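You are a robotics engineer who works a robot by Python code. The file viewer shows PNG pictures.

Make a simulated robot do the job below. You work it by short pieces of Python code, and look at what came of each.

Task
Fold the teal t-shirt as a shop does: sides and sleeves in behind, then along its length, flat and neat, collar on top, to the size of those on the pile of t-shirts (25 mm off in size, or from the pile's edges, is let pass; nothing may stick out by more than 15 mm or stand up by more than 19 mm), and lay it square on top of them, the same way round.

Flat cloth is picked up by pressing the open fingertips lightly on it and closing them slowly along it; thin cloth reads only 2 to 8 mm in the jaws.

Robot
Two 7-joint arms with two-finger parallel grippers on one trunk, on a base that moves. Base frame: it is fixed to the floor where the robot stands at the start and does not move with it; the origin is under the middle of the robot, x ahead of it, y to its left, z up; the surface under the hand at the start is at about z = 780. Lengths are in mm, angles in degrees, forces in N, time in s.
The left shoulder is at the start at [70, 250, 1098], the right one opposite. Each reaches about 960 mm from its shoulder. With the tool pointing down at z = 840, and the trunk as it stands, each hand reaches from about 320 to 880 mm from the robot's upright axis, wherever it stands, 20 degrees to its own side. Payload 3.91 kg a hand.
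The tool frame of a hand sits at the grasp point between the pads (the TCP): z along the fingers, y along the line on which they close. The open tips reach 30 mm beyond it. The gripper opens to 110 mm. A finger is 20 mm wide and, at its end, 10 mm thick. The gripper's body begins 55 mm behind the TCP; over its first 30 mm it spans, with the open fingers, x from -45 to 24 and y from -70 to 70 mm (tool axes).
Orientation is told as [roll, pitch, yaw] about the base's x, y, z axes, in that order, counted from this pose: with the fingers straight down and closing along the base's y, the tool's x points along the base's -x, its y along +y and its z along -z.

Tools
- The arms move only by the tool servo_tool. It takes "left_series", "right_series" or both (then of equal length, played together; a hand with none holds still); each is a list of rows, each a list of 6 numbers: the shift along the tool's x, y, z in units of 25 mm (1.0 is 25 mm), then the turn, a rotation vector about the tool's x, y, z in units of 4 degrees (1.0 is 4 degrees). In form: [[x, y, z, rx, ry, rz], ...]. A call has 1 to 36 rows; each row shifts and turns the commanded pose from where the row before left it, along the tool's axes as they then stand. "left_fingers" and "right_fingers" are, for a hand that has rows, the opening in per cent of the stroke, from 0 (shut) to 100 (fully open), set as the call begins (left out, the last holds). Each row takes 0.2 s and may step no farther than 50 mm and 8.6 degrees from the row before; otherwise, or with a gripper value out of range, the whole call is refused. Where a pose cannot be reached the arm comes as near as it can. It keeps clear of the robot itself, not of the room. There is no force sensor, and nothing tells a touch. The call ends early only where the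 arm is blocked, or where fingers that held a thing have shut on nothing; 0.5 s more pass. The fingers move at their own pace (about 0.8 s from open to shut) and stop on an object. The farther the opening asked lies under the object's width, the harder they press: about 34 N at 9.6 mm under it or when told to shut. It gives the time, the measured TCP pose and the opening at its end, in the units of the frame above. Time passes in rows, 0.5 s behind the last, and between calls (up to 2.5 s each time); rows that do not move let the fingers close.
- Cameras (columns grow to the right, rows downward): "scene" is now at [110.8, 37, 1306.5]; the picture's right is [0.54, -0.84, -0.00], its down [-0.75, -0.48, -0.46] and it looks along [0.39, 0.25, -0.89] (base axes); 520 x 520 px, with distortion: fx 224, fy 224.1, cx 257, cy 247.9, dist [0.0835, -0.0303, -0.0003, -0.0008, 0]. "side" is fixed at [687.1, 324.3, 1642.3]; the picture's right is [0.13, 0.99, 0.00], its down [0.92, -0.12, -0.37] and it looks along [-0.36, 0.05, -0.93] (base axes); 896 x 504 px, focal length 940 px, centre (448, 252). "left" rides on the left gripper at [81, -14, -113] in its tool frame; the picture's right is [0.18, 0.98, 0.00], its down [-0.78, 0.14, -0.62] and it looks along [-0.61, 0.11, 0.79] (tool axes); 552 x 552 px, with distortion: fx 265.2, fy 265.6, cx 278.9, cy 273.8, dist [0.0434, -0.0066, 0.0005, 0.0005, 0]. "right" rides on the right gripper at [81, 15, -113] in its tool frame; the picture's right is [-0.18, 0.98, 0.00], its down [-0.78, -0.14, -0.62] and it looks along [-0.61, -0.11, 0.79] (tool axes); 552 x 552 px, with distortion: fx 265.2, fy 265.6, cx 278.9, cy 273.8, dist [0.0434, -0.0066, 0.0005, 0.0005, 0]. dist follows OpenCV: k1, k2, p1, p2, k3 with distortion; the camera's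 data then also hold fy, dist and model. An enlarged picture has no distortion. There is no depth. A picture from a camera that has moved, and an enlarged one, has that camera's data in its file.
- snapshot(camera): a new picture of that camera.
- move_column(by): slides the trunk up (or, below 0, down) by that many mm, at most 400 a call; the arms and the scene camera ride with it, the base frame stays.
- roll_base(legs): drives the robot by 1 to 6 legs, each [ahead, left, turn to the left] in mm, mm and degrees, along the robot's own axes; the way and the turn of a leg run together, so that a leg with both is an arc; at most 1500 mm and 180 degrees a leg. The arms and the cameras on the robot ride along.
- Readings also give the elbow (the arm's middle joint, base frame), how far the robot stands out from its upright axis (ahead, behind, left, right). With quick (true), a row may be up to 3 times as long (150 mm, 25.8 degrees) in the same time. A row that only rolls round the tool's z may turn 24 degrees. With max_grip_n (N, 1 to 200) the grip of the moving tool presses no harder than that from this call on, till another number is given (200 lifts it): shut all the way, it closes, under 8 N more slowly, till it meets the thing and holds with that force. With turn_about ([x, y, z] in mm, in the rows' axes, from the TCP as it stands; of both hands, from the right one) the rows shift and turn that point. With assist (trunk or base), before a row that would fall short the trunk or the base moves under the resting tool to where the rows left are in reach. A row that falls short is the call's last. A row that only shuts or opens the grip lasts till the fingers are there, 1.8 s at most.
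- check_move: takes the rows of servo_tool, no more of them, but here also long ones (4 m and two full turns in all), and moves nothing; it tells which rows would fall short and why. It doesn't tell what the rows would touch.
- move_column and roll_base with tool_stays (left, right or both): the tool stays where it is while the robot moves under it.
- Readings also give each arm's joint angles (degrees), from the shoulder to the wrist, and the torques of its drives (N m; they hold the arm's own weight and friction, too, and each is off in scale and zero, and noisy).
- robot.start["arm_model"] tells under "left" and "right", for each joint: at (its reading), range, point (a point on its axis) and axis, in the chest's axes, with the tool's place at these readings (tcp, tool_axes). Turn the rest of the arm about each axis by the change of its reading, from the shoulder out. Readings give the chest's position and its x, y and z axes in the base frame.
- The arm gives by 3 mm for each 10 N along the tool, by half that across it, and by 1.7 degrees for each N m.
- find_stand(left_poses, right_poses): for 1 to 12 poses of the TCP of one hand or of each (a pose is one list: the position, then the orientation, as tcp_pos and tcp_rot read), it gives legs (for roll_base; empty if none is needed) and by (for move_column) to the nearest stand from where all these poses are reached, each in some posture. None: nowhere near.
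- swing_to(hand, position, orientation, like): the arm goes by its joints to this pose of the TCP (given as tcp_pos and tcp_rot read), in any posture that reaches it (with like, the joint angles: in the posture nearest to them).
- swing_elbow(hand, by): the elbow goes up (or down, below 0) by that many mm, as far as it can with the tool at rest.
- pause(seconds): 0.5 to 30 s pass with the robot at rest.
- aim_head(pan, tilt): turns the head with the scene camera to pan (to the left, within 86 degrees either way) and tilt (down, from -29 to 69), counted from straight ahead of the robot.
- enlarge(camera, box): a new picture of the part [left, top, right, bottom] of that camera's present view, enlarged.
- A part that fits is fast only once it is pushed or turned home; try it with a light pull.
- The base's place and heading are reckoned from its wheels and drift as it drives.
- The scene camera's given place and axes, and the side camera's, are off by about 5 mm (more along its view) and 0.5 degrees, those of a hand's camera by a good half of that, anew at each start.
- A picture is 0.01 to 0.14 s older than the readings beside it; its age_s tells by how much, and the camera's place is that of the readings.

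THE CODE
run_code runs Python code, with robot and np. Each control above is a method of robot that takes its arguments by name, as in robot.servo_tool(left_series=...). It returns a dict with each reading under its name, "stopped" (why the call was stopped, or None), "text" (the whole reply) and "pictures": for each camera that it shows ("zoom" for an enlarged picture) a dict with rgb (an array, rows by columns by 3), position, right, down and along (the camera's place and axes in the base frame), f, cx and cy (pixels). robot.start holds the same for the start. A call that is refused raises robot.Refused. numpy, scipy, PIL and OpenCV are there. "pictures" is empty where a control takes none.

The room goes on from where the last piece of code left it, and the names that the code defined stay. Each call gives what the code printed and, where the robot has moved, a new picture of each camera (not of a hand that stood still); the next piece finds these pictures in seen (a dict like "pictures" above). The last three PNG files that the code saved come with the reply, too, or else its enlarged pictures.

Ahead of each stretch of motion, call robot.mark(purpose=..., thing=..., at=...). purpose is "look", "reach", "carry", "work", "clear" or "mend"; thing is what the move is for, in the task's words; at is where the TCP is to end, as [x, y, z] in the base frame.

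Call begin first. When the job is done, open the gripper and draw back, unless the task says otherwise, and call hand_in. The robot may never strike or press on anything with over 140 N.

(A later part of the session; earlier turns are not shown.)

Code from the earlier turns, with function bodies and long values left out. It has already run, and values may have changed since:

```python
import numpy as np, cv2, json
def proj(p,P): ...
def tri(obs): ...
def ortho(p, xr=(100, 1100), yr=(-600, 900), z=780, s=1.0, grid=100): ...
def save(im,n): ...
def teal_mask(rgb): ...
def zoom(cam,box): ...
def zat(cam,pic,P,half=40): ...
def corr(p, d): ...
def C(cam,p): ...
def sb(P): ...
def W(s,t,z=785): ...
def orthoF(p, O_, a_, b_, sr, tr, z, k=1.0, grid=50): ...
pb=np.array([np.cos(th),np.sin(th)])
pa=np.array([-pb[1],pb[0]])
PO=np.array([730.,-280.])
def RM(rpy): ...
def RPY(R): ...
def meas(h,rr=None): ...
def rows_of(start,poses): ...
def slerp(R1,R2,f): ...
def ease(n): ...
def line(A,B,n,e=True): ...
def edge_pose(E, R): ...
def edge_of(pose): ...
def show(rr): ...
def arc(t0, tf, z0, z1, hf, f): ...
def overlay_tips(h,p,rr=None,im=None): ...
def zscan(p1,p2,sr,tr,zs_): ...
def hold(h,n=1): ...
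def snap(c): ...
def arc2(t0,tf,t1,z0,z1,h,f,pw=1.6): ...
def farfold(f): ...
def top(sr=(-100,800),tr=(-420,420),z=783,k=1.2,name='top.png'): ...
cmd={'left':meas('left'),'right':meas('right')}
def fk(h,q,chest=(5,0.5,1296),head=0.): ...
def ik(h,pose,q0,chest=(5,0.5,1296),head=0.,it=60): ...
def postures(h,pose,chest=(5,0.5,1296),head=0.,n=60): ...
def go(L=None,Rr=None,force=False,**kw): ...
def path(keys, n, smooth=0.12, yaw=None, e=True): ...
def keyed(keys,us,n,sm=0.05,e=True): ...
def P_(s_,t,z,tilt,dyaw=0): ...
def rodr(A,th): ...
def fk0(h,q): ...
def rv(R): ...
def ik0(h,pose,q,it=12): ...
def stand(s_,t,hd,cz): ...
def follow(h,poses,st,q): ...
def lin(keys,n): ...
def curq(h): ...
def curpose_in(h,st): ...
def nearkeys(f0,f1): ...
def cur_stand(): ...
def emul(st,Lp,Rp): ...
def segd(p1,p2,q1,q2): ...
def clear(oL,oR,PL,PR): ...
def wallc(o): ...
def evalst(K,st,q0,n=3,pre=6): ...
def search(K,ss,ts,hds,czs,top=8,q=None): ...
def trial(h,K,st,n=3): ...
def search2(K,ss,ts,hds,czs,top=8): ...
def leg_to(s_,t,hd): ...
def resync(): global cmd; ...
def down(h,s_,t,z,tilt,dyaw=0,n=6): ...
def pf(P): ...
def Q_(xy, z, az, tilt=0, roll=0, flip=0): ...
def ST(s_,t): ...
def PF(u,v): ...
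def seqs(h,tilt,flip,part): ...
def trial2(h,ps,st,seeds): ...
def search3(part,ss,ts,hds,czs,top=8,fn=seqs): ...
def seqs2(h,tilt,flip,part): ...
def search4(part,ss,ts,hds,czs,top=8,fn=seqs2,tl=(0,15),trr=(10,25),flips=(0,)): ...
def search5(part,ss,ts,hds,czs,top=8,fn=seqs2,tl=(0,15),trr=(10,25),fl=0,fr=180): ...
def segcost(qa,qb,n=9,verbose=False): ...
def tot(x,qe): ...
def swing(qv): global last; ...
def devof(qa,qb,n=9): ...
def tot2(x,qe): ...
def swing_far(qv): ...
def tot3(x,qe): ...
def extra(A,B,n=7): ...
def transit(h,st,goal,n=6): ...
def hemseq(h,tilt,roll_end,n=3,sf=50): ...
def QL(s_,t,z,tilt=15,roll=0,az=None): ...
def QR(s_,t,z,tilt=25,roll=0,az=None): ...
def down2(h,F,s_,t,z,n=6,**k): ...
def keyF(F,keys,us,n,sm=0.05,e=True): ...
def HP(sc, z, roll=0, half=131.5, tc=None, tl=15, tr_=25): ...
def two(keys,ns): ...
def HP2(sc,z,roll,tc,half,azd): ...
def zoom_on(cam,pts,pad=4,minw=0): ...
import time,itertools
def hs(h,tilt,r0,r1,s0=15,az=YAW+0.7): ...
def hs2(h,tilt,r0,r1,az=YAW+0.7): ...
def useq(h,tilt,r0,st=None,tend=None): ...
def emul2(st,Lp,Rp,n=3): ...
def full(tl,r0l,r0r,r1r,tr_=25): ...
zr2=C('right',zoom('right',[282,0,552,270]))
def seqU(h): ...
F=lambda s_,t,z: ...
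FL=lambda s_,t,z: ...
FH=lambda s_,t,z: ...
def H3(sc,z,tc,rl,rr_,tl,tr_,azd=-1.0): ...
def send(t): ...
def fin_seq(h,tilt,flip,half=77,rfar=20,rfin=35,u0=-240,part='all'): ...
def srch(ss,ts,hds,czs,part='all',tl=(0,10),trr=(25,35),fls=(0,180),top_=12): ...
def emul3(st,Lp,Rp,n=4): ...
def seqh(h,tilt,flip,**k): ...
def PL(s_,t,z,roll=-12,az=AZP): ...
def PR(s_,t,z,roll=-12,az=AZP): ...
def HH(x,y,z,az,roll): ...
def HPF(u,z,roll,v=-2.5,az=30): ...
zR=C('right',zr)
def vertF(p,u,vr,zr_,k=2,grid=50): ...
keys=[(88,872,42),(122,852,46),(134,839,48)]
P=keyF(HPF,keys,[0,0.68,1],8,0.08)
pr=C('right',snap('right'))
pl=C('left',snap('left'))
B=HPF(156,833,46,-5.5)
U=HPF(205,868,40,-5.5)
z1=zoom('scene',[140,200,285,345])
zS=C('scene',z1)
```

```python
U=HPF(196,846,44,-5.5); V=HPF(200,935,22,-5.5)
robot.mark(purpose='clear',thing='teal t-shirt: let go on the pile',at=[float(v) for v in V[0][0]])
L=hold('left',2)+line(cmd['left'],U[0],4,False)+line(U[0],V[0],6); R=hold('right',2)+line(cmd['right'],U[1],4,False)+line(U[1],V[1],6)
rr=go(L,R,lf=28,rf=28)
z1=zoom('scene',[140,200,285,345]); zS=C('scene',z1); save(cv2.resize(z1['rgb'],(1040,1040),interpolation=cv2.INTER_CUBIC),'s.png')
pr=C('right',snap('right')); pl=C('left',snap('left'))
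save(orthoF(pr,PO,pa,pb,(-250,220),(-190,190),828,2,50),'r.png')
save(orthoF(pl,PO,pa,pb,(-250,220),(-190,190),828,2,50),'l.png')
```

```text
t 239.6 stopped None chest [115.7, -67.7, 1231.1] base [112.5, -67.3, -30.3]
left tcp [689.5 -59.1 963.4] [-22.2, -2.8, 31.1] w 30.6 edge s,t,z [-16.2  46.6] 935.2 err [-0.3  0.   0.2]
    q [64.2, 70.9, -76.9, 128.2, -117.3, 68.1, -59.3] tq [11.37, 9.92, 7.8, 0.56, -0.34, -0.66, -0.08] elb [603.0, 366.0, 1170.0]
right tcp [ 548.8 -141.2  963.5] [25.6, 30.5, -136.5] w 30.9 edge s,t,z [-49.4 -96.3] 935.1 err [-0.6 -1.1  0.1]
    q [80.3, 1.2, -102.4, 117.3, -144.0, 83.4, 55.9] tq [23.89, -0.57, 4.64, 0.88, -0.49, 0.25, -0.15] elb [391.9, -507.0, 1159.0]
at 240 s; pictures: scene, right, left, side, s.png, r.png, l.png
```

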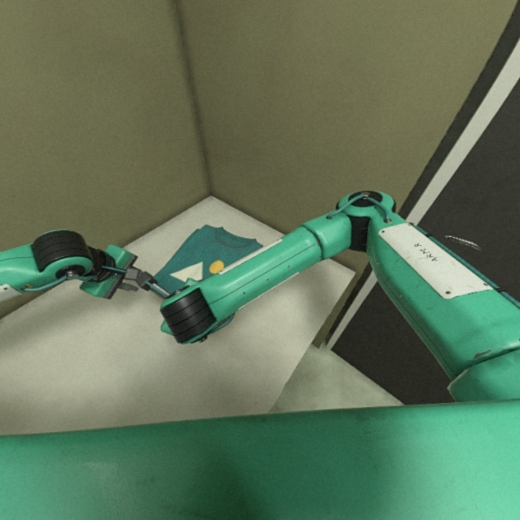

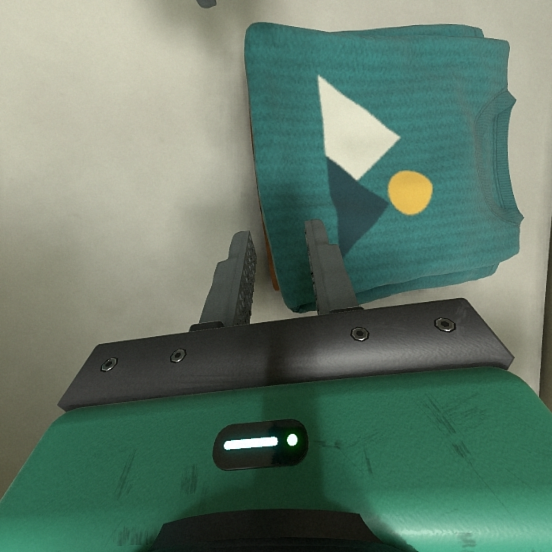

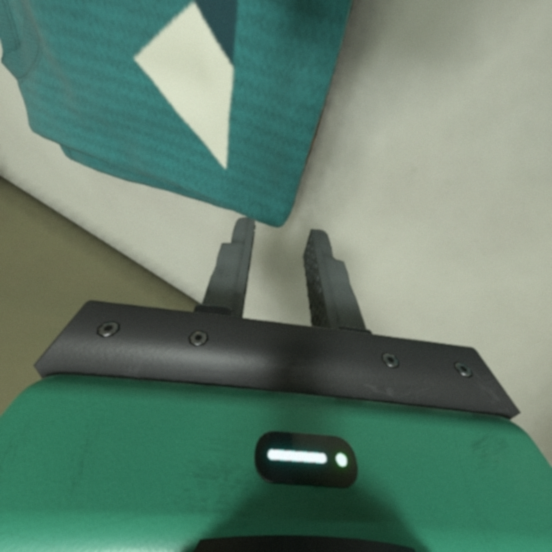

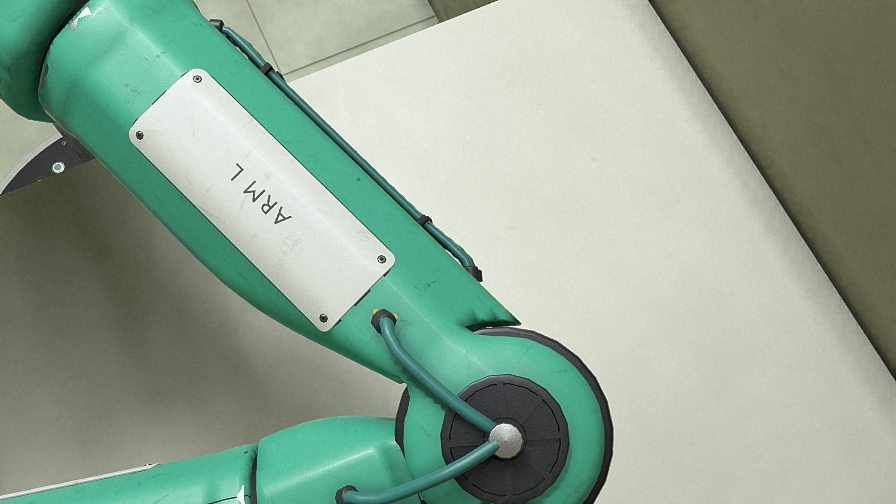

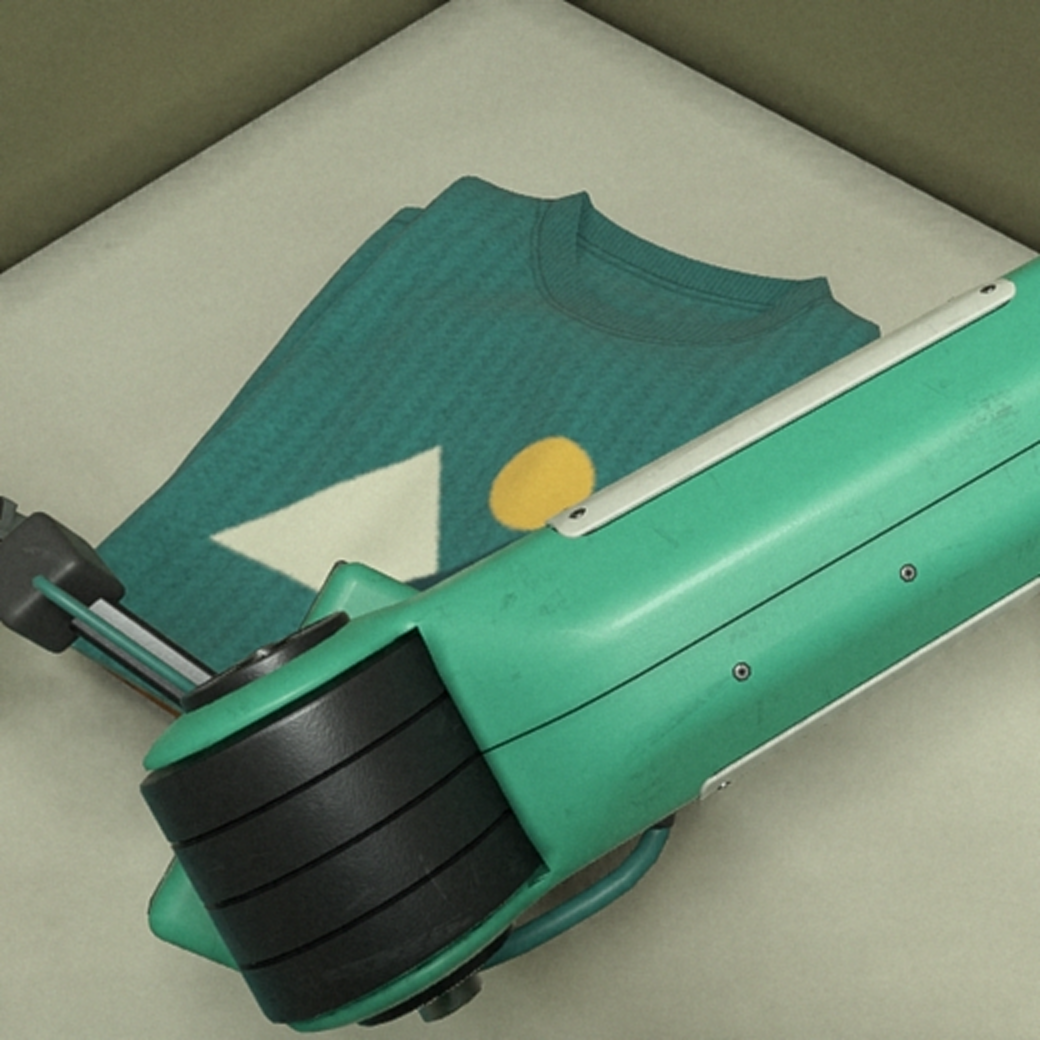

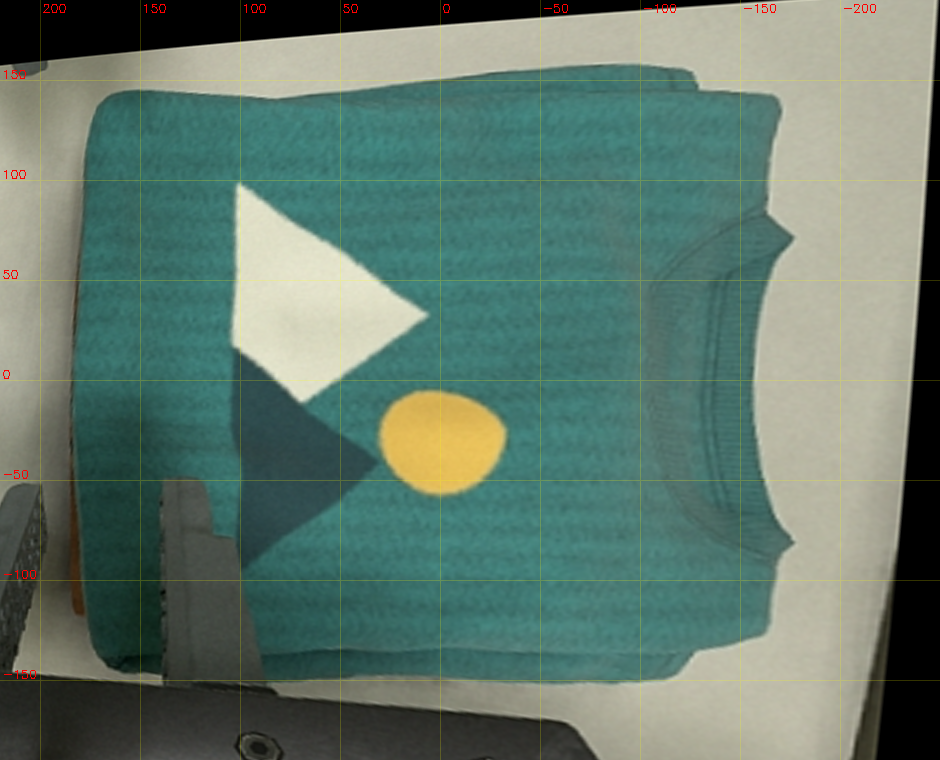

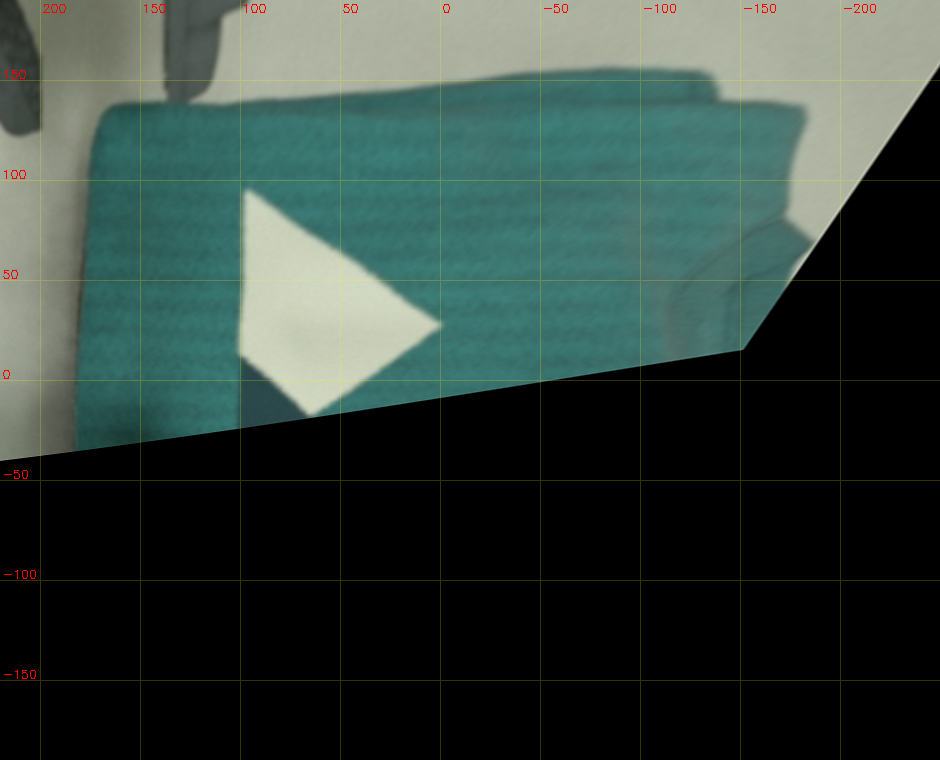

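```python
def hmap(pics,ur,vr,zs_,k=2,win=9,shifts=None):
    f=lambda I:(lambda J:cv2.GaussianBlur(J,(0,0),0.9*k)-cv2.GaussianBlur(J,(0,0),3.5*k))(np.log(I+5))
    S=[]
    for z in zs_:
        Is=[];Ms=[]
        for p_ in pics:
            im=orthoF(p_,PO,pa,pb,ur,vr,z,k,0).astype(np.float32); Ms.append(cv2.erode((im.sum(2)>0).astype(np.uint8),np.ones((9,9)))>0); Is.append(f(im[...,1]))
        tot=0;n=0
        for i in range(len(pics)):
            for j in range(i+1,len(pics)):
                m=(Ms[i]&Ms[j]).astype(np.float32); g=lambda X:cv2.GaussianBlur(X*m,(0,0),win*k)
                A=np.clip(Is[i],-.05,.05);B=np.clip(Is[j],-.05,.05)
                tot=tot+m*g(A*B)/np.sqrt(g(A*A)*g(B*B)+1e-12); n=n+m
        S.append(tot/np.maximum(n,1))
    S=np.array(S); return zs_[S.argmax(0)],S.max(0)
def showh(Z,Q,ur,vr,k,step=25,th=0.25):
    us=np.arange(ur[1]-step/2,ur[0],-step); print('     '+' '.join('%4d'%u for u in us))
    for v in np.arange(vr[1]-step/2,vr[0],-step):
        r=int((vr[1]-v)*k); print('%4d '%v+' '.join(('%4d'%Z[r,int((ur[1]-u)*k)] if Q[r,int((ur[1]-u)*k)]>th else '   .') for u in us))
pts=[np.r_[PF(u,v),828] for u in (-200,190) for v in (-165,170)]
ZR=zoom_on('right',pts); ZL=C('left',zoom('left',[0,0,360,360])); ZS=zoom_on('scene',pts)
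zs_=np.arange(805,856,1.5)
for nm,pp in (('R-S',[ZR,ZS]),('R-L',[ZR,ZL])):
    Z,Q=hmap(pp,(-200,200),(-175,175),zs_,1.5); print(nm); showh(Z,Q,(-200,200),(-175,175),1.5)
save(cv2.resize(ZR['rgb'],(1000,1000),interpolation=cv2.INTER_CUBIC),'r.png')
```

```text
R-S
      187  162  137  112   87   62   37   12  -12  -37  -62  -87 -112 -137 -162 -187
 162    .    .    .    .    .    .    .    .    .    .    .    .    .    .    .  821
 137  806    .    .    .    .    .    .    .    .    .    .    .    .    .    .  824
 112  806    .    .    .    .    .    .    .    .    .    .    .    .    .    .  815
  87  832    .    .    .  805    .    .    .    .    .    .    .    .    .    .    .
  62  854    .    .    .  805    .    .    .    .    .    .    .    .  829  826  811
  37  854    .  854    .  805    .    .  854  854  854  808  811    .    .  809  809
  12    .    .    .    .  812  838  836  836  854  854  821  818    .    .  808  808
 -12    .    .    .    .    .    .  836  854    .    .  826  823    .    .  805  806
 -37    .    .  842    .    .    .    .  848  841    .  824  826  820    .  805  805
 -62    .    .    .    .    .    .    .  824    .    .  854  824  821    .    .    .
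 -87    .    .    .    .    .    .    .    .    .    .  854  850  847  818    .  818
-112    .    .    .    .    .    .    .    .    .    .    .    .    .    .  821  820
-137  850    .  805  853    .    .    .    .    .    .    .    .    .    .    .    .
-162    .  811  805    .    .    .  805    .    .  854    .  814    .    .    .    .
R-L
      187  162  137  112   87   62   37   12  -12  -37  -62  -87 -112 -137 -162 -187
 162    .    .    .    .  826  827  830  833  836  835  835  835  830  839  832  824
 137  832  851    .  844  833  835  838  839  839  839  838  841  853  844  833    .
 112  854  854  853  847  842  848  848  848  848  853  853  850  850    .    .    .
  87  848  845  841  841  829  829  847  848  851  853  850  842  845    .    .    .
  62  845  845  841  848  838  832  826  851  854  854  850  847  851    .    .    .
  37  848  847  845  854  847  835  829  850  851  853  851  805  808    .    .    .
  12  847  845  842  839  838  854  854  853  854  853  806  808  805    .    .    .
 -12  842  842  842  841  839  851    .    .    .    .    .    .    .    .    .    .
 -37    .    .    .    .    .    .    .    .    .    .    .    .    .    .    .    .
 -62    .    .    .    .    .    .    .    .    .    .    .    .    .    .    .    .
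 -87    .    .    .    .    .    .    .    .    .    .    .    .    .    .    .    .
-112    .    .    .    .    .    .    .    .    .    .    .    .    .    .    .    .
-137    .    .    .    .    .    .    .    .    .    .    .    .    .    .    .    .
-162    .    .    .    .    .    .    .    .    .    .    .    .    .    .    .    .
at 240 s; pictures: r.png
```

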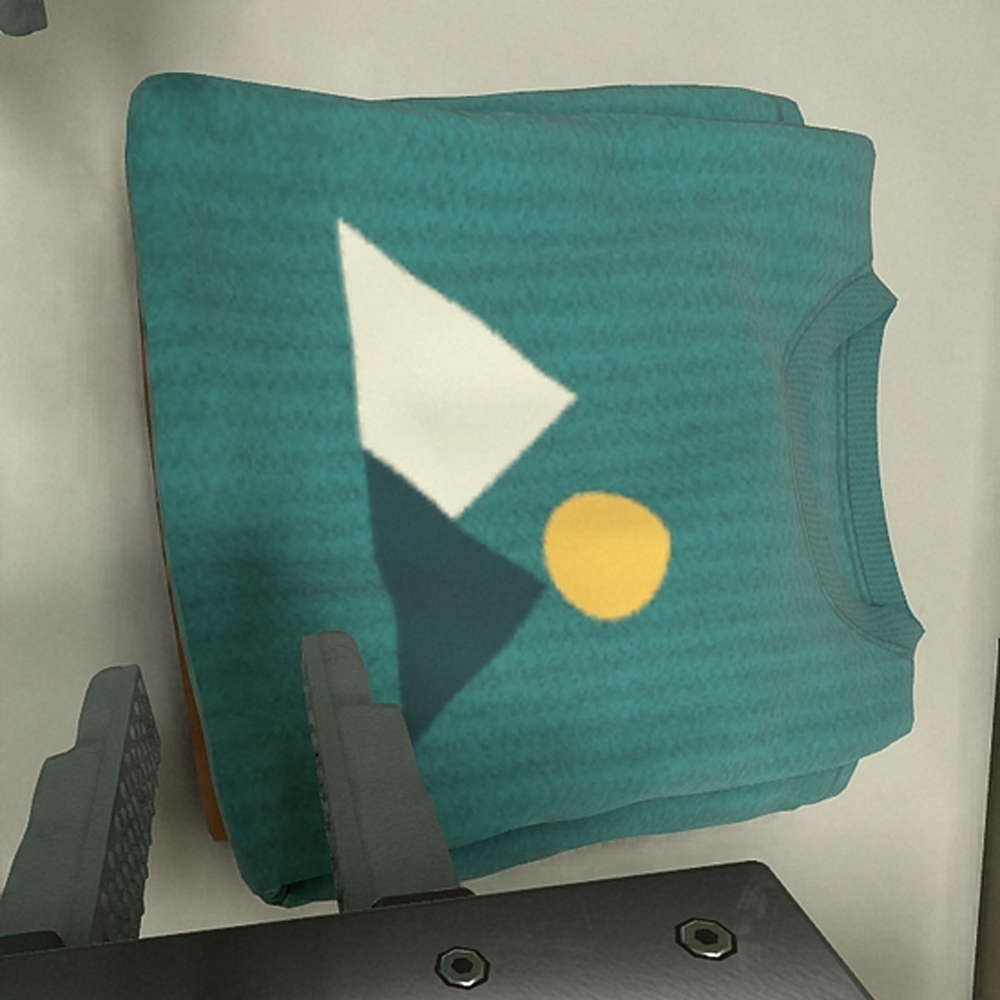

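```python
def rep_seq(h,tilt,flip,r0,azd=0):
    sg=1 if h=='left' else -1
    f=lambda u,v,z,r: Q_(PF(u,v),z,30+azd,tilt,r,flip)
    K=[f(-150,115*sg,880,r0),f(-160,115*sg,816,r0),f(-55,115*sg,930,10),f(35,115*sg,850,25),f(-108,85*sg,870,0),f(-108,85*sg,820,0),f(-108,35*sg,835,0)]
    ps=[K[0]]
    for A,B in zip(K[:-1],K[1:]): ps+=line(A,B,2,False)
    return ps
out=[]; t0=time.time()
for s_,t,hd,cz in itertools.product((20,60,100,130,160),(-480,-502),(-30,-40,-48,-58),(1170,1231)):
    st=stand(s_,t,hd,cz); cand={}
    for h in ('left','right'):
        cand[h]=[]
        for tilt in (10,20,30):
            for azd in (0,-20):
                ps=rep_seq(h,tilt,0 if h=='left' else 180,0,azd)
                for o,m in trial2(h,ps,st,[curq(h)]):
                    wc=wallc(o)
                    if wc>-5: cand[h].append((min(m*4,wc+10)-abs(azd)*.3,o,m,wc,ps,tilt,azd))
        if not cand[h]: break
    else:
        for A in cand['left']:
            for B in cand['right']:
                cl_=clear(A[1][:7],B[1][:7],A[4][:7],B[4][:7])
                out.append((round(min(A[0],B[0],cl_+15)),round(A[2]),round(B[2]),round(cl_),round(min(A[3],B[3])),(s_,t,hd,cz),A[5:],B[5:]))
out.sort(key=lambda r_:-r_[0]); print(len(out),time.time()-t0)
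seen_=set()
for r_ in out:
    if r_[5] not in seen_: seen_.add(r_[5]); print(r_)
```

```text
916 7.038554668426514
(85, 26, 24, 73, 75, (160, -502, -48, 1231), (20, -20), (10, 0))
(85, 24, 22, 141, 75, (160, -502, -58, 1170), (10, 0), (30, 0))
(84, 23, 25, 141, 74, (160, -480, -58, 1170), (10, 0), (30, 0))
(81, 22, 26, 68, 71, (160, -502, -48, 1170), (20, 0), (10, 0))
(78, 30, 20, 141, 75, (160, -502, -58, 1231), (10, 0), (30, 0))
(76, 28, 28, 73, 66, (160, -480, -48, 1231), (20, -20), (10, 0))
(74, 29, 18, 124, 83, (160, -480, -58, 1231), (10, 0), (20, 0))
(72, 28, 18, 124, 62, (130, -480, -58, 1231), (10, 0), (20, 0))
(71, 23, 30, 106, 61, (160, -480, -48, 1170), (10, 0), (10, 0))
(68, 22, 20, 124, 58, (130, -480, -58, 1170), (10, 0), (20, 0))
(68, 29, 19, 125, 64, (130, -502, -58, 1231), (10, 0), (30, -20))
(66, 23, 17, 124, 67, (130, -502, -58, 1170), (10, 0), (20, 0))
(60, 23, 24, 104, 50, (130, -502, -48, 1231), (10, 0), (10, 0))
(56, 28, 14, 124, 46, (100, -502, -58, 1231), (10, 0), (20, 0))
(55, 22, 14, 107, 48, (100, -480, -58, 1170), (10, 0), (10, 0))
(54, 25, 26, 107, 44, (130, -502, -48, 1170), (10, 0), (10, 0))
(53, 15, 35, 41, 43, (160, -502, -40, 1170), (30, -20), (10, 0))
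(51, 23, 16, 124, 41, (100, -502, -58, 1170), (10, 0), (20, 0))
(50, 29, 27, 107, 40, (130, -480, -48, 1231), (10, 0), (10, 0))
(48, 28, 12, 107, 54, (100, -480, -58, 1231), (10, 0), (10, 0))
(44, 24, 29, 106, 34, (130, -480, -48, 1170), (10, 0), (10, 0))
(44, 17, 31, 41, 34, (160, -480, -40, 1170), (30, -20), (10, 0))
(35, 22, 9, 106, 25, (60, -502, -58, 1170), (10, 0), (10, 0))
(33, 29, 22, 107, 23, (100, -502, -48, 1231), (10, 0), (10, 0))
(29, 24, 10, 107, 19, (60, -480, -58, 1231), (10, 0), (10, 0))
(29, 27, 7, 107, 32, (60, -502, -58, 1231), (10, 0), (10, 0))
(29, 16, 32, 41, 19, (130, -502, -40, 1231), (30, -20), (10, 0))
(27, 24, 24, 106, 17, (100, -502, -48, 1170), (10, 0), (10, 0))
(24, 20, 33, 73, 14, (130, -502, -40, 1170), (20, -20), (10, 0))
(22, 20, 11, 106, 12, (60, -480, -58, 1170), (10, 0), (10, 0))
(22, 28, 24, 106, 12, (100, -480, -48, 1231), (10, 0), (10, 0))
(20, 18, 32, 73, 10, (130, -480, -40, 1231), (20, -20), (10, 0))
(16, 23, 26, 107, 6, (100, -480, -48, 1170), (10, 0), (10, 0))
(16, 15, 31, 68, 6, (130, -480, -40, 1170), (20, 0), (10, 0))
(7, 24, 4, 106, -3, (20, -502, -58, 1231), (10, 0), (10, 0))
at 240 s; pictures: none, as the robot has not moved
```

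```python
def UL(u,v,z,roll=0,tilt=14): return Q_(PF(u,v),z,30,tilt,roll,0)
def UR(u,v,z,roll=0,tilt=16): return Q_(PF(u,v),z,30,tilt,roll,180)
BL=UL(-160,105,892); BR=UR(-158,-118,892)
L=line(cmd['left'],BL,15); R=line(cmd['right'],BR,15)
oR=follow('right',R+[UR(-165,-118,812,-4)],cur_stand(),curq('right')); print('wall',wallc(oR))
print(go(L+[UL(-165,105,812,-4)],R+[UR(-165,-118,812,-4)],check=True))
robot.mark(purpose='mend',thing='teal t-shirt: take its shoulders to bare the hem flaps',at=[float(v) for v in BL[0]])
rr=go(L,R,lf=38,rf=38); print(sb(np.array(rr['right_elbow'])))
pr2=C('right',snap('right')); pl2=C('left',snap('left'))
save(orthoF(pr2,PO,pa,pb,(-250,100),(-190,190),822,2.4,50),'r.png')
save(orthoF(pl2,PO,pa,pb,(-250,100),(-190,190),822,2.4,50),'l.png')
```

```text
wall 60.404048951992536
left hand would fall short: row 16 (row 16: joint 4 at its end (1 is at the shoulder); short by 61.0 mm and 3.0 degrees; no clear posture reaches the last pose from here; it does with the base 100.0 mm ahead and 0.0 to the left; with assist the robot looks for a place from which the rows are in reach)
t 243.2 stopped None chest [116.8, -70.2, 1231.9] base [112.5, -67.3, -30.3]
left tcp [ 904.2 -367.2  923.8] [0.2, -14.0, 30.0] w 41.5 edge s,t,z [-361.3  163.9] 892.3 err [ 1.1 -2.4  0.3]
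    q [79.5, -0.6, -83.1, 22.5, -114.6, 81.5, -94.7] tq [28.37, 2.33, 3.9, 0.37, -0.4, -0.33, -0.07] elb [624.8, -104.9, 1162.0]
right tcp [ 707.9 -475.7  923.3] [0.1, 16.2, -149.9] w 42.2 edge s,t,z [-407.   -54.4] 891.7 err [-0.1 -0.5 -0.3]
    q [81.3, 20.6, -94.3, 71.3, -93.0, 64.2, -9.6] tq [33.59, 0.9, 4.38, -0.6, -0.12, -0.15, -0.06] elb [310.0, -612.9, 1173.1]
[-420.4 -473.9]
at 243 s; pictures: scene, right, left, side, r.png, l.png
```

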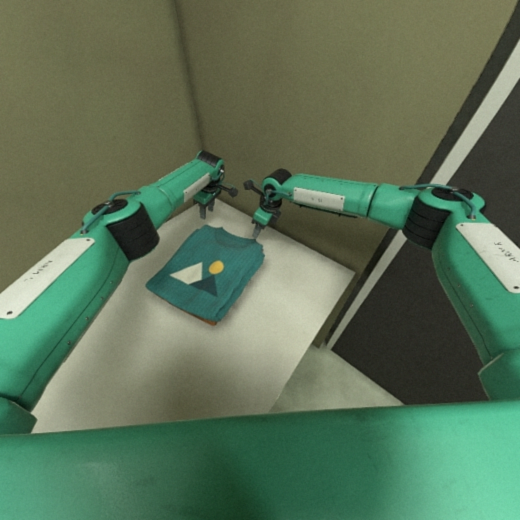

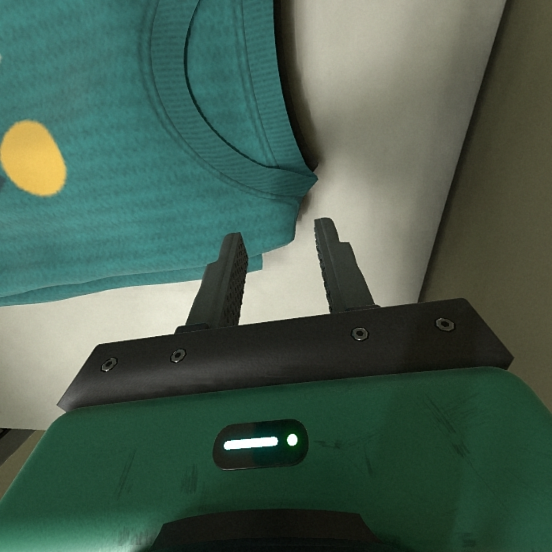

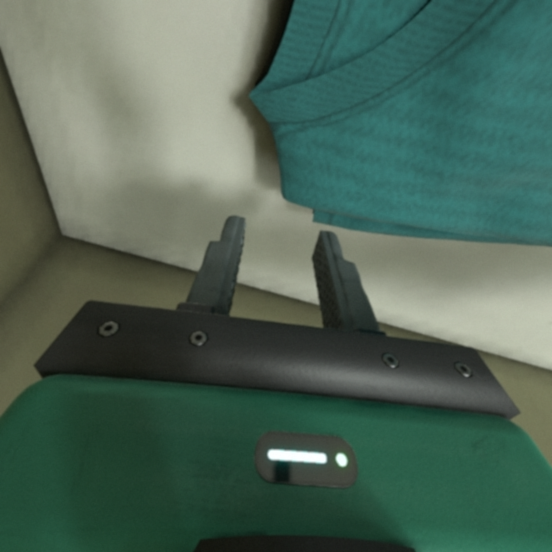

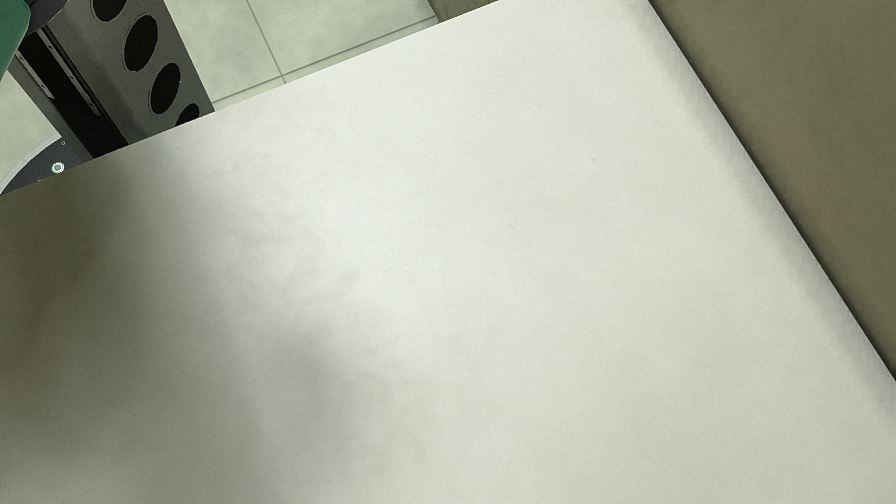

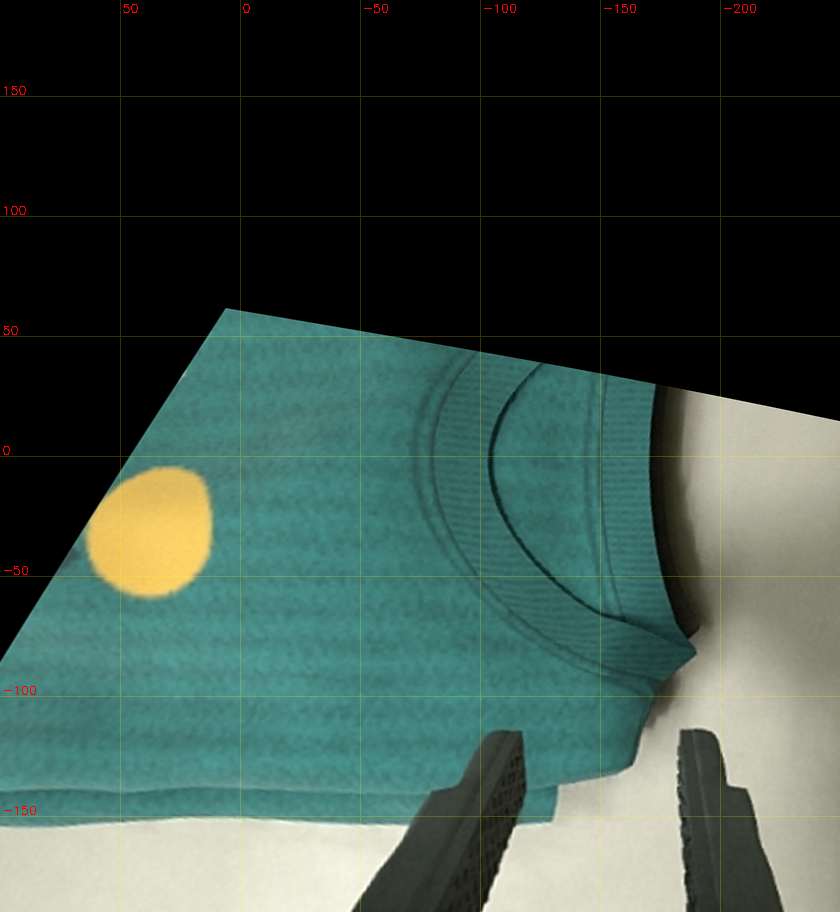

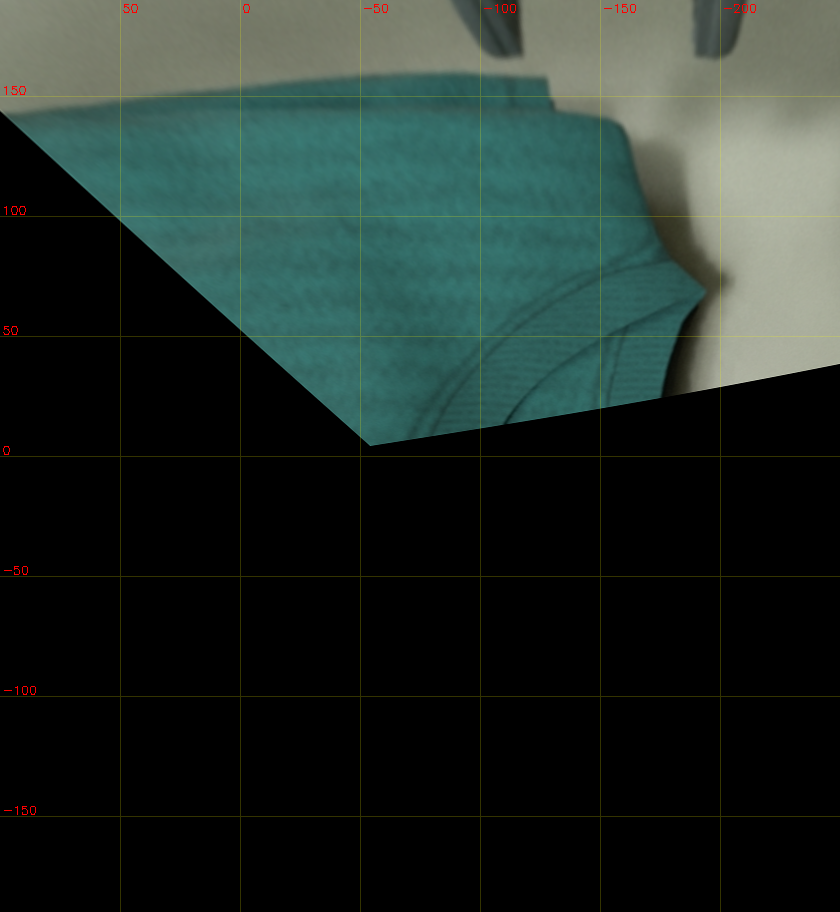

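```python
ZR2=C('right',zoom('right',[0,0,330,330])); ZL2=C('left',zoom('left',[232,0,552,320]))
zs_=np.arange(800,875,1.0)
for nm,pp in (('R',[ZR,ZR2]),('L',[ZL,ZL2])):
    Z,Q=hmap(pp,(-200,120),(-170,170),zs_,1.5,7); print(nm); showh(Z,Q,(-200,120),(-170,170),1.5,20,0.2)
zs=zoom_on('scene',[np.r_[PF(u,v),828] for u in (-200,190) for v in (-165,170)]); ZS2=zs
save(cv2.resize(zs['rgb'],(1040,1040),interpolation=cv2.INTER_CUBIC),'s.png')
save(orthoF(zs,PO,pa,pb,(-250,220),(-190,190),835,2,50),'v.png')
```

```text
R
      110   90   70   50   30   10  -10  -30  -50  -70  -90 -110 -130 -150 -170 -190
 160    .    .    .    .    .    .    .    .    .    .    .    .    .    .    .    .
 140    .    .    .    .    .    .    .    .    .    .    .    .    .    .    .    .
 120    .    .    .    .    .    .    .    .    .    .    .    .    .    .    .    .
 100    .    .    .    .    .    .    .    .    .    .    .    .    .    .    .    .
  80    .    .    .    .    .    .    .    .    .    .    .    .    .    .    .    .
  60    .    .    .    .  801    .    .  807    .    .    .    .    .    .    .    .
  40    .    .    .    .    .  819  837  839  840    .  828    .    .    .    .    .
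  20    .    .    .    .  822  818  837  839  841  843    .  863  800  820  824  810
   0    .    .    .  814    .  837  842  839  832  845  858  860  854  819  864  853
 -20    .    .    .    .  840  844  848  851  852  851  841  861  854  819  863  852
 -40    .  802    .    .  845  847  849  851  851  847  840  858    .  819  862  849
 -60    .  807    .  843  846  846  848  849  850  847  840  835    .  823  860  847
 -80    .    .  836  842  856  841  852  864  848  858  842  846  834  868    .  846
-100  813  828  837  851  845  854  854  851  844  866  853  839  836  869  850  847
-120    .  845  846  851  851  861  845  845  844  851  841  801  853  827  854  837
-140    .  846  846  859  843  828  839  837  839  855  847  831  874  824  847  827
-160  849  844  836  803  807  816  809  819  822  845    .    .  817  805  844    .
L
      110   90   70   50   30   10  -10  -30  -50  -70  -90 -110 -130 -150 -170 -190
 160    .  820  824  825  830  829  828  827  825  824  819  816  832  831  868  862
 140    .  821  826  827  831  831  830  831  829  828  835  834  832  842  860  853
 120    .    .  818  841  838  818  823  853  847  848  844  806  841  843  859  824
 100    .    .    .  817  810  818  829  839  838  823  840  850  843  800  823  821
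  80    .    .    .    .    .  817  835  800  822  854  863  852  842  831  823  817
  60    .    .    .    .    .  800  812  813  821  861  848  848  832  805  804  818
  40    .    .    .    .    .    .  802  817  809  858  849  848  853  824  824  810
  20    .    .    .    .    .    .    .    .  819  849  849  844  841    .    .    .
   0    .    .    .    .    .    .    .    .    .    .    .    .    .    .    .    .
 -20    .    .    .    .    .    .    .    .    .    .    .    .    .    .    .    .
 -40    .    .    .    .    .    .    .    .    .    .    .    .    .    .    .    .
 -60    .    .    .    .    .    .    .    .    .    .    .    .    .    .    .    .
 -80    .    .    .    .    .    .    .    .    .    .    .    .    .    .    .    .
-100    .    .    .    .    .    .    .    .    .    .    .    .    .    .    .    .
-120    .    .    .    .    .    .    .    .    .    .    .    .    .    .    .    .
-140    .    .    .    .    .    .    .    .    .    .    .    .    .    .    .    .
-160    .    .    .    .    .    .    .    .    .    .    .    .    .    .    .    .
at 243 s; pictures: s.png, v.png
```

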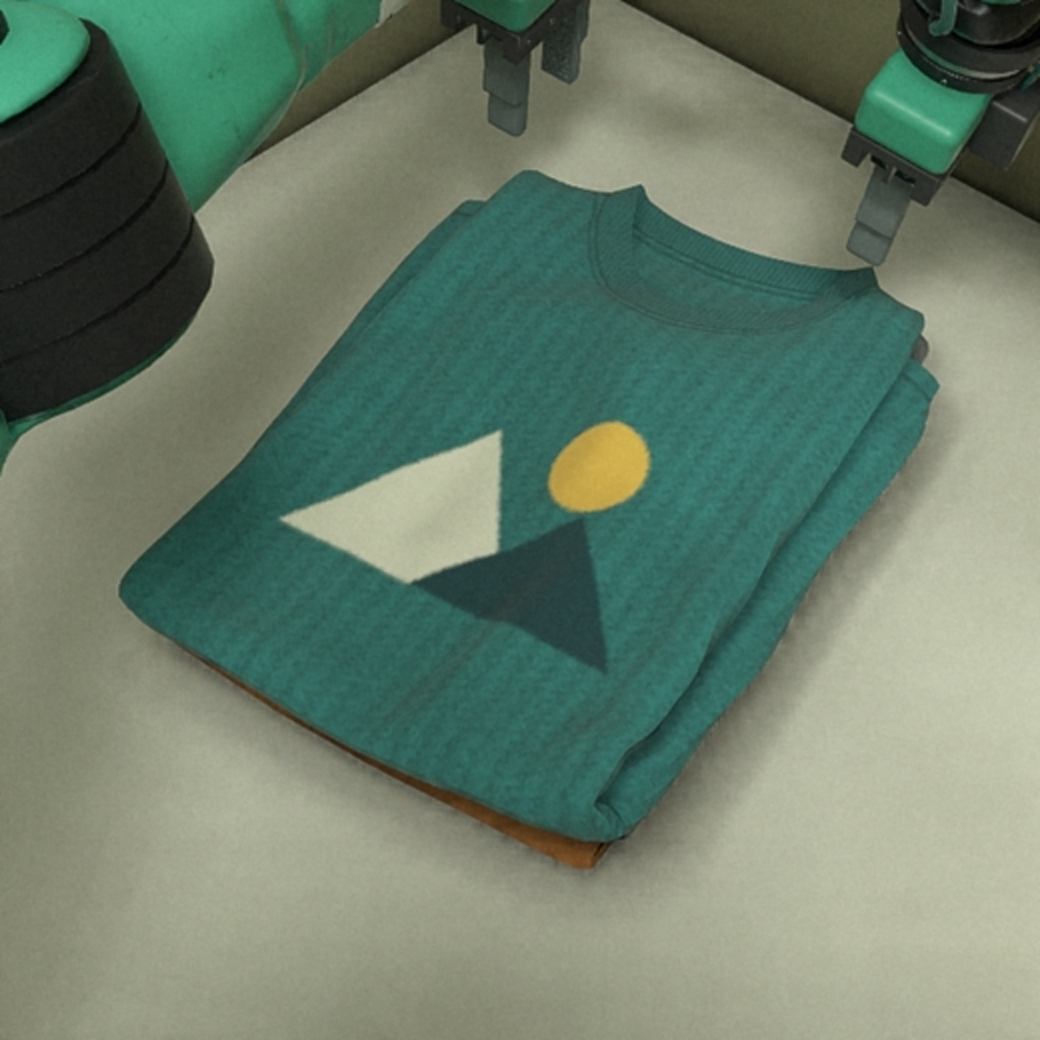

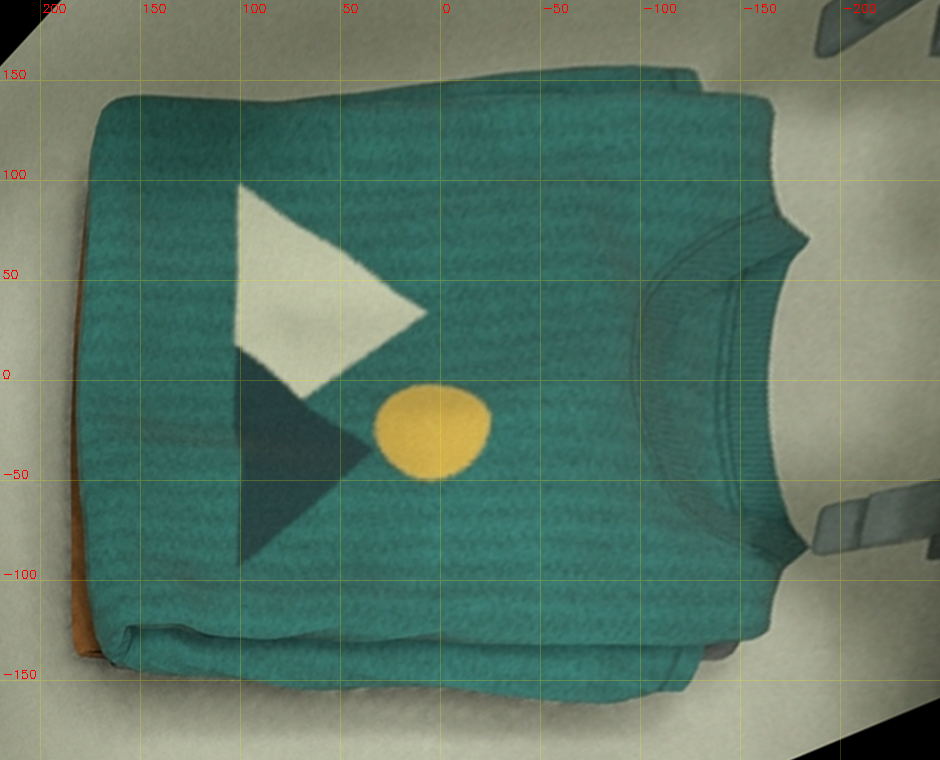

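```python
def sunc(p_):
    hsv=cv2.cvtColor(p_['rgb'],cv2.COLOR_RGB2HSV); m=((hsv[...,0]>15)&(hsv[...,0]<32)&(hsv[...,1]>110)&(hsv[...,2]>130)).astype(np.uint8)
    n,lab,st_,cen=cv2.connectedComponentsWithStats(m); i=1+st_[1:,4].argmax(); return cen[i],st_[i,4]
def T3(obs):
    X,r_=tri(obs); return np.round(np.r_[pf(X),X[2]],1),np.round(r_,1)
o=[(p_,*sunc(p_)[0]) for p_ in (pr,pr2,ZS2)]
print('teal sun R-R',T3(o[:2]),'R-S',T3([o[0],o[2]]),'R2-S',T3(o[1:]),'all',T3(o))
g=[(p_,*sunc(p_)[0]) for p_ in (zr2,zR)]
print('grey sun',T3(g),[np.round(np.r_[pf(p_['position']),p_['position'][2]]) for p_ in (zr2,zR,pr,pr2,ZS2,pl,pl2)])
```

```text
teal sun R-R (array([ 16. , -33.8, 844.8]), array([0.4, 0.4])) R-S (array([ 11.4, -31.5, 842.8]), array([2.3, 2.3])) R2-S (array([ 12.8, -34. , 849. ]), array([1., 1.])) all (array([ 14.3, -33.5, 846.6]), array([2.4, 1. , 2.7]))
grey sun (array([ 13.1, -28.9, 818.7]), array([0.3, 0.3])) [array([ 298.,  -30., 1240.]), array([ -23.,  -77., 1333.]), array([ 249.,  -80., 1097.]), array([-172.,  -70., 1053.]), array([ 371., -367., 1461.]), array([ 238.,  -11., 1069.]), array([-179.,    2., 1013.])]
at 243 s; pictures: none, as the robot has not moved
```

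```python
for tilt in (18,24,30,36):
    row=[]
    for azd in (0,-12,-25):
        for roll in (-3,3):
            g_=Q_(PF(-158,105),822,30+azd,tilt,roll,0); t=go(line(cmd['left'],g_,4,False),None,check=True)
            row.append((azd,roll,'ok' if 'every row' in t else t[t.find('short by'):][8:18]))
    print(tilt,row)
print(go(None,line(cmd['right'],UR(-158,-118,815,-3),4,False),check=True))
zl=zoom('left',[200,40,420,260]); save(cv2.resize(zl['rgb'],(800,800),interpolation=cv2.INTER_CUBIC),'l.png')
zr=zoom('right',[180,120,380,320]); save(cv2.resize(zr['rgb'],(800,800),interpolation=cv2.INTER_CUBIC),'r.png')
def pick(p_,u,v,z): 
    uv=proj(p_,np.r_[PF(u,v),z][None])[0]; return (p_,uv[0],uv[1])
print('far shoulder',T3([pick(pl2,-160,139,822),pick(pr,-169,141,828),pick(ZS2,-166,140,835)]))
print('near shoulder',T3([pick(pr2,-163,-129,822),pick(pr,-164,-126,828),pick(ZS2,-164,-125,835)]))
print('far hem corner',T3([pick(pl2,-128,157,822),pick(pr,-126,154,828),pick(ZS2,-127,155,835)]))
print('near hem corner',T3([pick(pr2,-130,-152,822),pick(pr,-117,-148,828),pick(ZS2,-122,-155,835)]))
print('far tip',T3([pick(pl2,-194,69,822),pick(pr,-177,71,828),pick(ZS2,-185,71,835)]))
print('near tip',T3([pick(pr2,-190,-82,822),pick(pr,-177,-81,828),pick(ZS2,-184,-83,835)]))
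```

```text
18 [(0, -3, ' 6.0 mm an'), (0, 3, 'ok'), (-12, -3, 'ok'), (-12, 3, 'ok'), (-25, -3, 'ok'), (-25, 3, 'ok')]
24 [(0, -3, ' 9.0 mm an'), (0, 3, 'ok'), (-12, -3, 'ok'), (-12, 3, 'ok'), (-25, -3, 'ok'), (-25, 3, 'ok')]
30 [(0, -3, ' 18.0 mm a'), (0, 3, 'ok'), (-12, -3, 'ok'), (-12, 3, 'ok'), (-25, -3, 'ok'), (-25, 3, 'ok')]
36 [(0, -3, ' 9.0 mm an'), (0, 3, 'ok'), (-12, -3, 'ok'), (-12, 3, 'ok'), (-25, -3, 'ok'), (-25, 3, 'ok')]
every row is in reach
far shoulder (array([-161.6,  135.2,  834.6]), array([4.3, 2. , 4.6]))
near shoulder (array([-163.7, -125.6,  831.4]), array([1. , 2.7, 2.9]))
far hem corner (array([-129.4,  156. ,  827.5]), array([2.8, 1.7, 4.2]))
near hem corner (array([-130.3, -151.1,  821. ]), array([1.3, 2.4, 2.2]))
far tip (array([-193.8,   75.1,  820.4]), array([5.2, 2.8, 5.3]))
near tip (array([-190.2,  -80.6,  823.3]), array([1.4, 3.1, 3.7]))
at 243 s; pictures: scene, side, l.png, r.png
```

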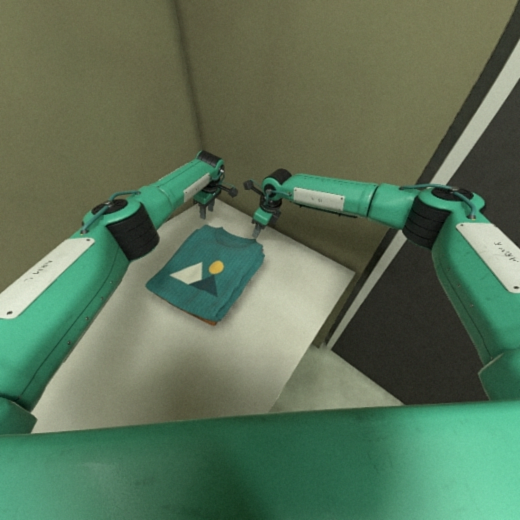

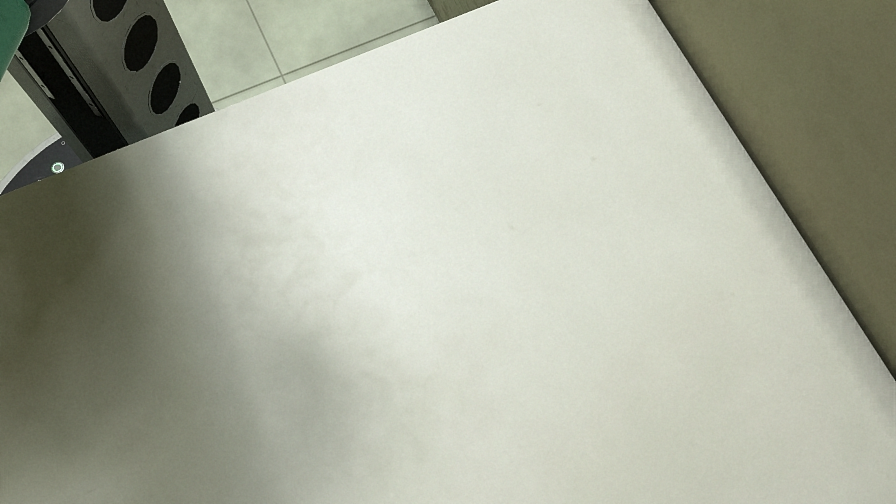

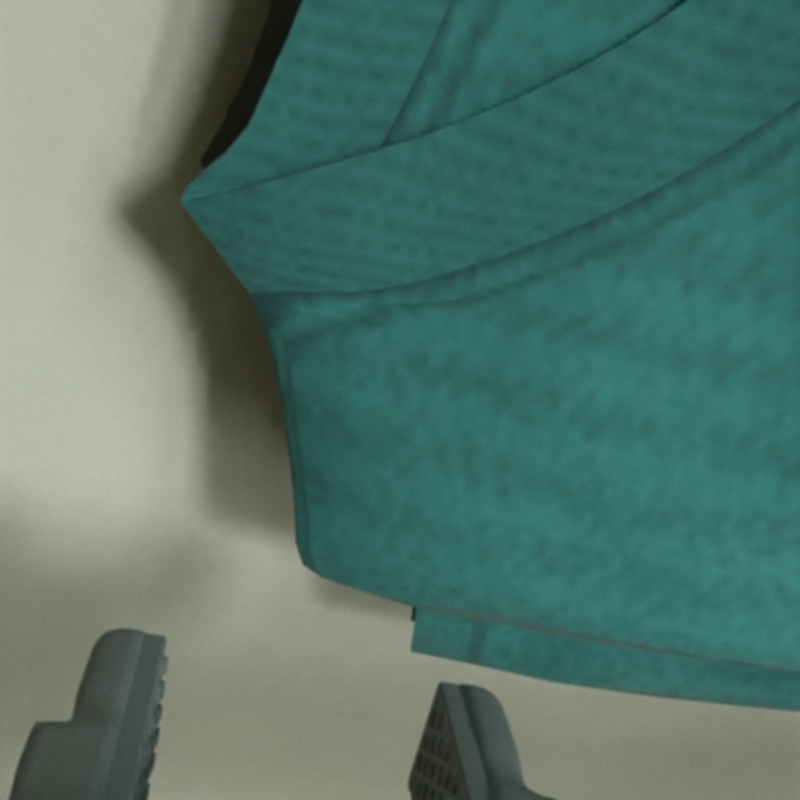

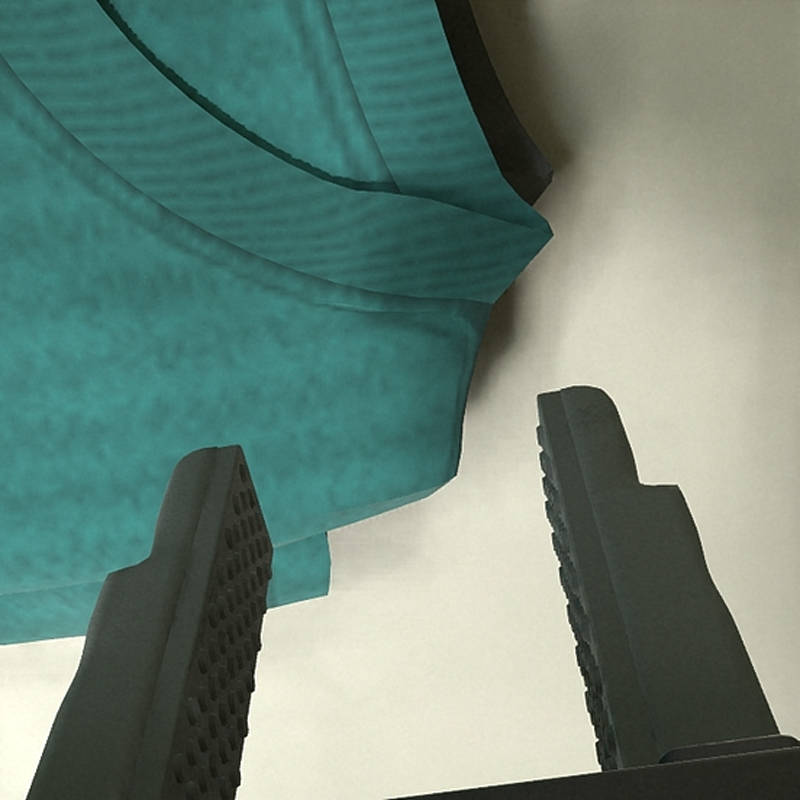

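```python
def UL(u,v,z,roll=0,tilt=18,azd=-5): return Q_(PF(u,v),z,30+azd,tilt,roll,0)
L=down2('left',UL,-160,100,819,7); R=down2('right',UR,-160,-114,817,7)
rr=go(L,R)
zl=zoom('left',[150,110,410,370]); save(cv2.resize(zl['rgb'],(780,780),interpolation=cv2.INTER_CUBIC),'l.png')
zr=zoom('right',[150,110,410,370]); save(cv2.resize(zr['rgb'],(780,780),interpolation=cv2.INTER_CUBIC),'r.png')
z1=zoom('scene',[190,205,280,295]); save(cv2.resize(z1['rgb'],(900,900),interpolation=cv2.INTER_CUBIC),'s.png')
```

```text
t 245.1 stopped None chest [113.9, -69.7, 1232.2] base [112.5, -67.3, -30.4]
left tcp [ 898.  -371.5  855.8] [0.4, -18.2, 24.9] w 41.1 edge s,t,z [-363.  159.] 824.2 err [ 1.2 -3.   5.2]
    q [74.7, -6.9, -86.2, 11.4, -117.1, 72.2, -100.8] tq [19.36, 2.72, 2.79, -0.48, 0.87, -0.29, 0.1] elb [592.1, -137.1, 1129.9]
right tcp [ 711.7 -475.9  853.8] [-0.2, 16.5, -150.0] w 42.2 edge s,t,z [-408.1  -50.7] 822.2 err [-0.7 -1.   5.2]
    q [75.6, 17.7, -95.4, 64.6, -94.7, 59.3, -13.1] tq [25.83, 0.82, 1.4, -0.93, -0.26, 0.41, -0.19] elb [316.8, -596.0, 1134.0]
at 245 s; pictures: scene, right, left, side, l.png, r.png, s.png
```

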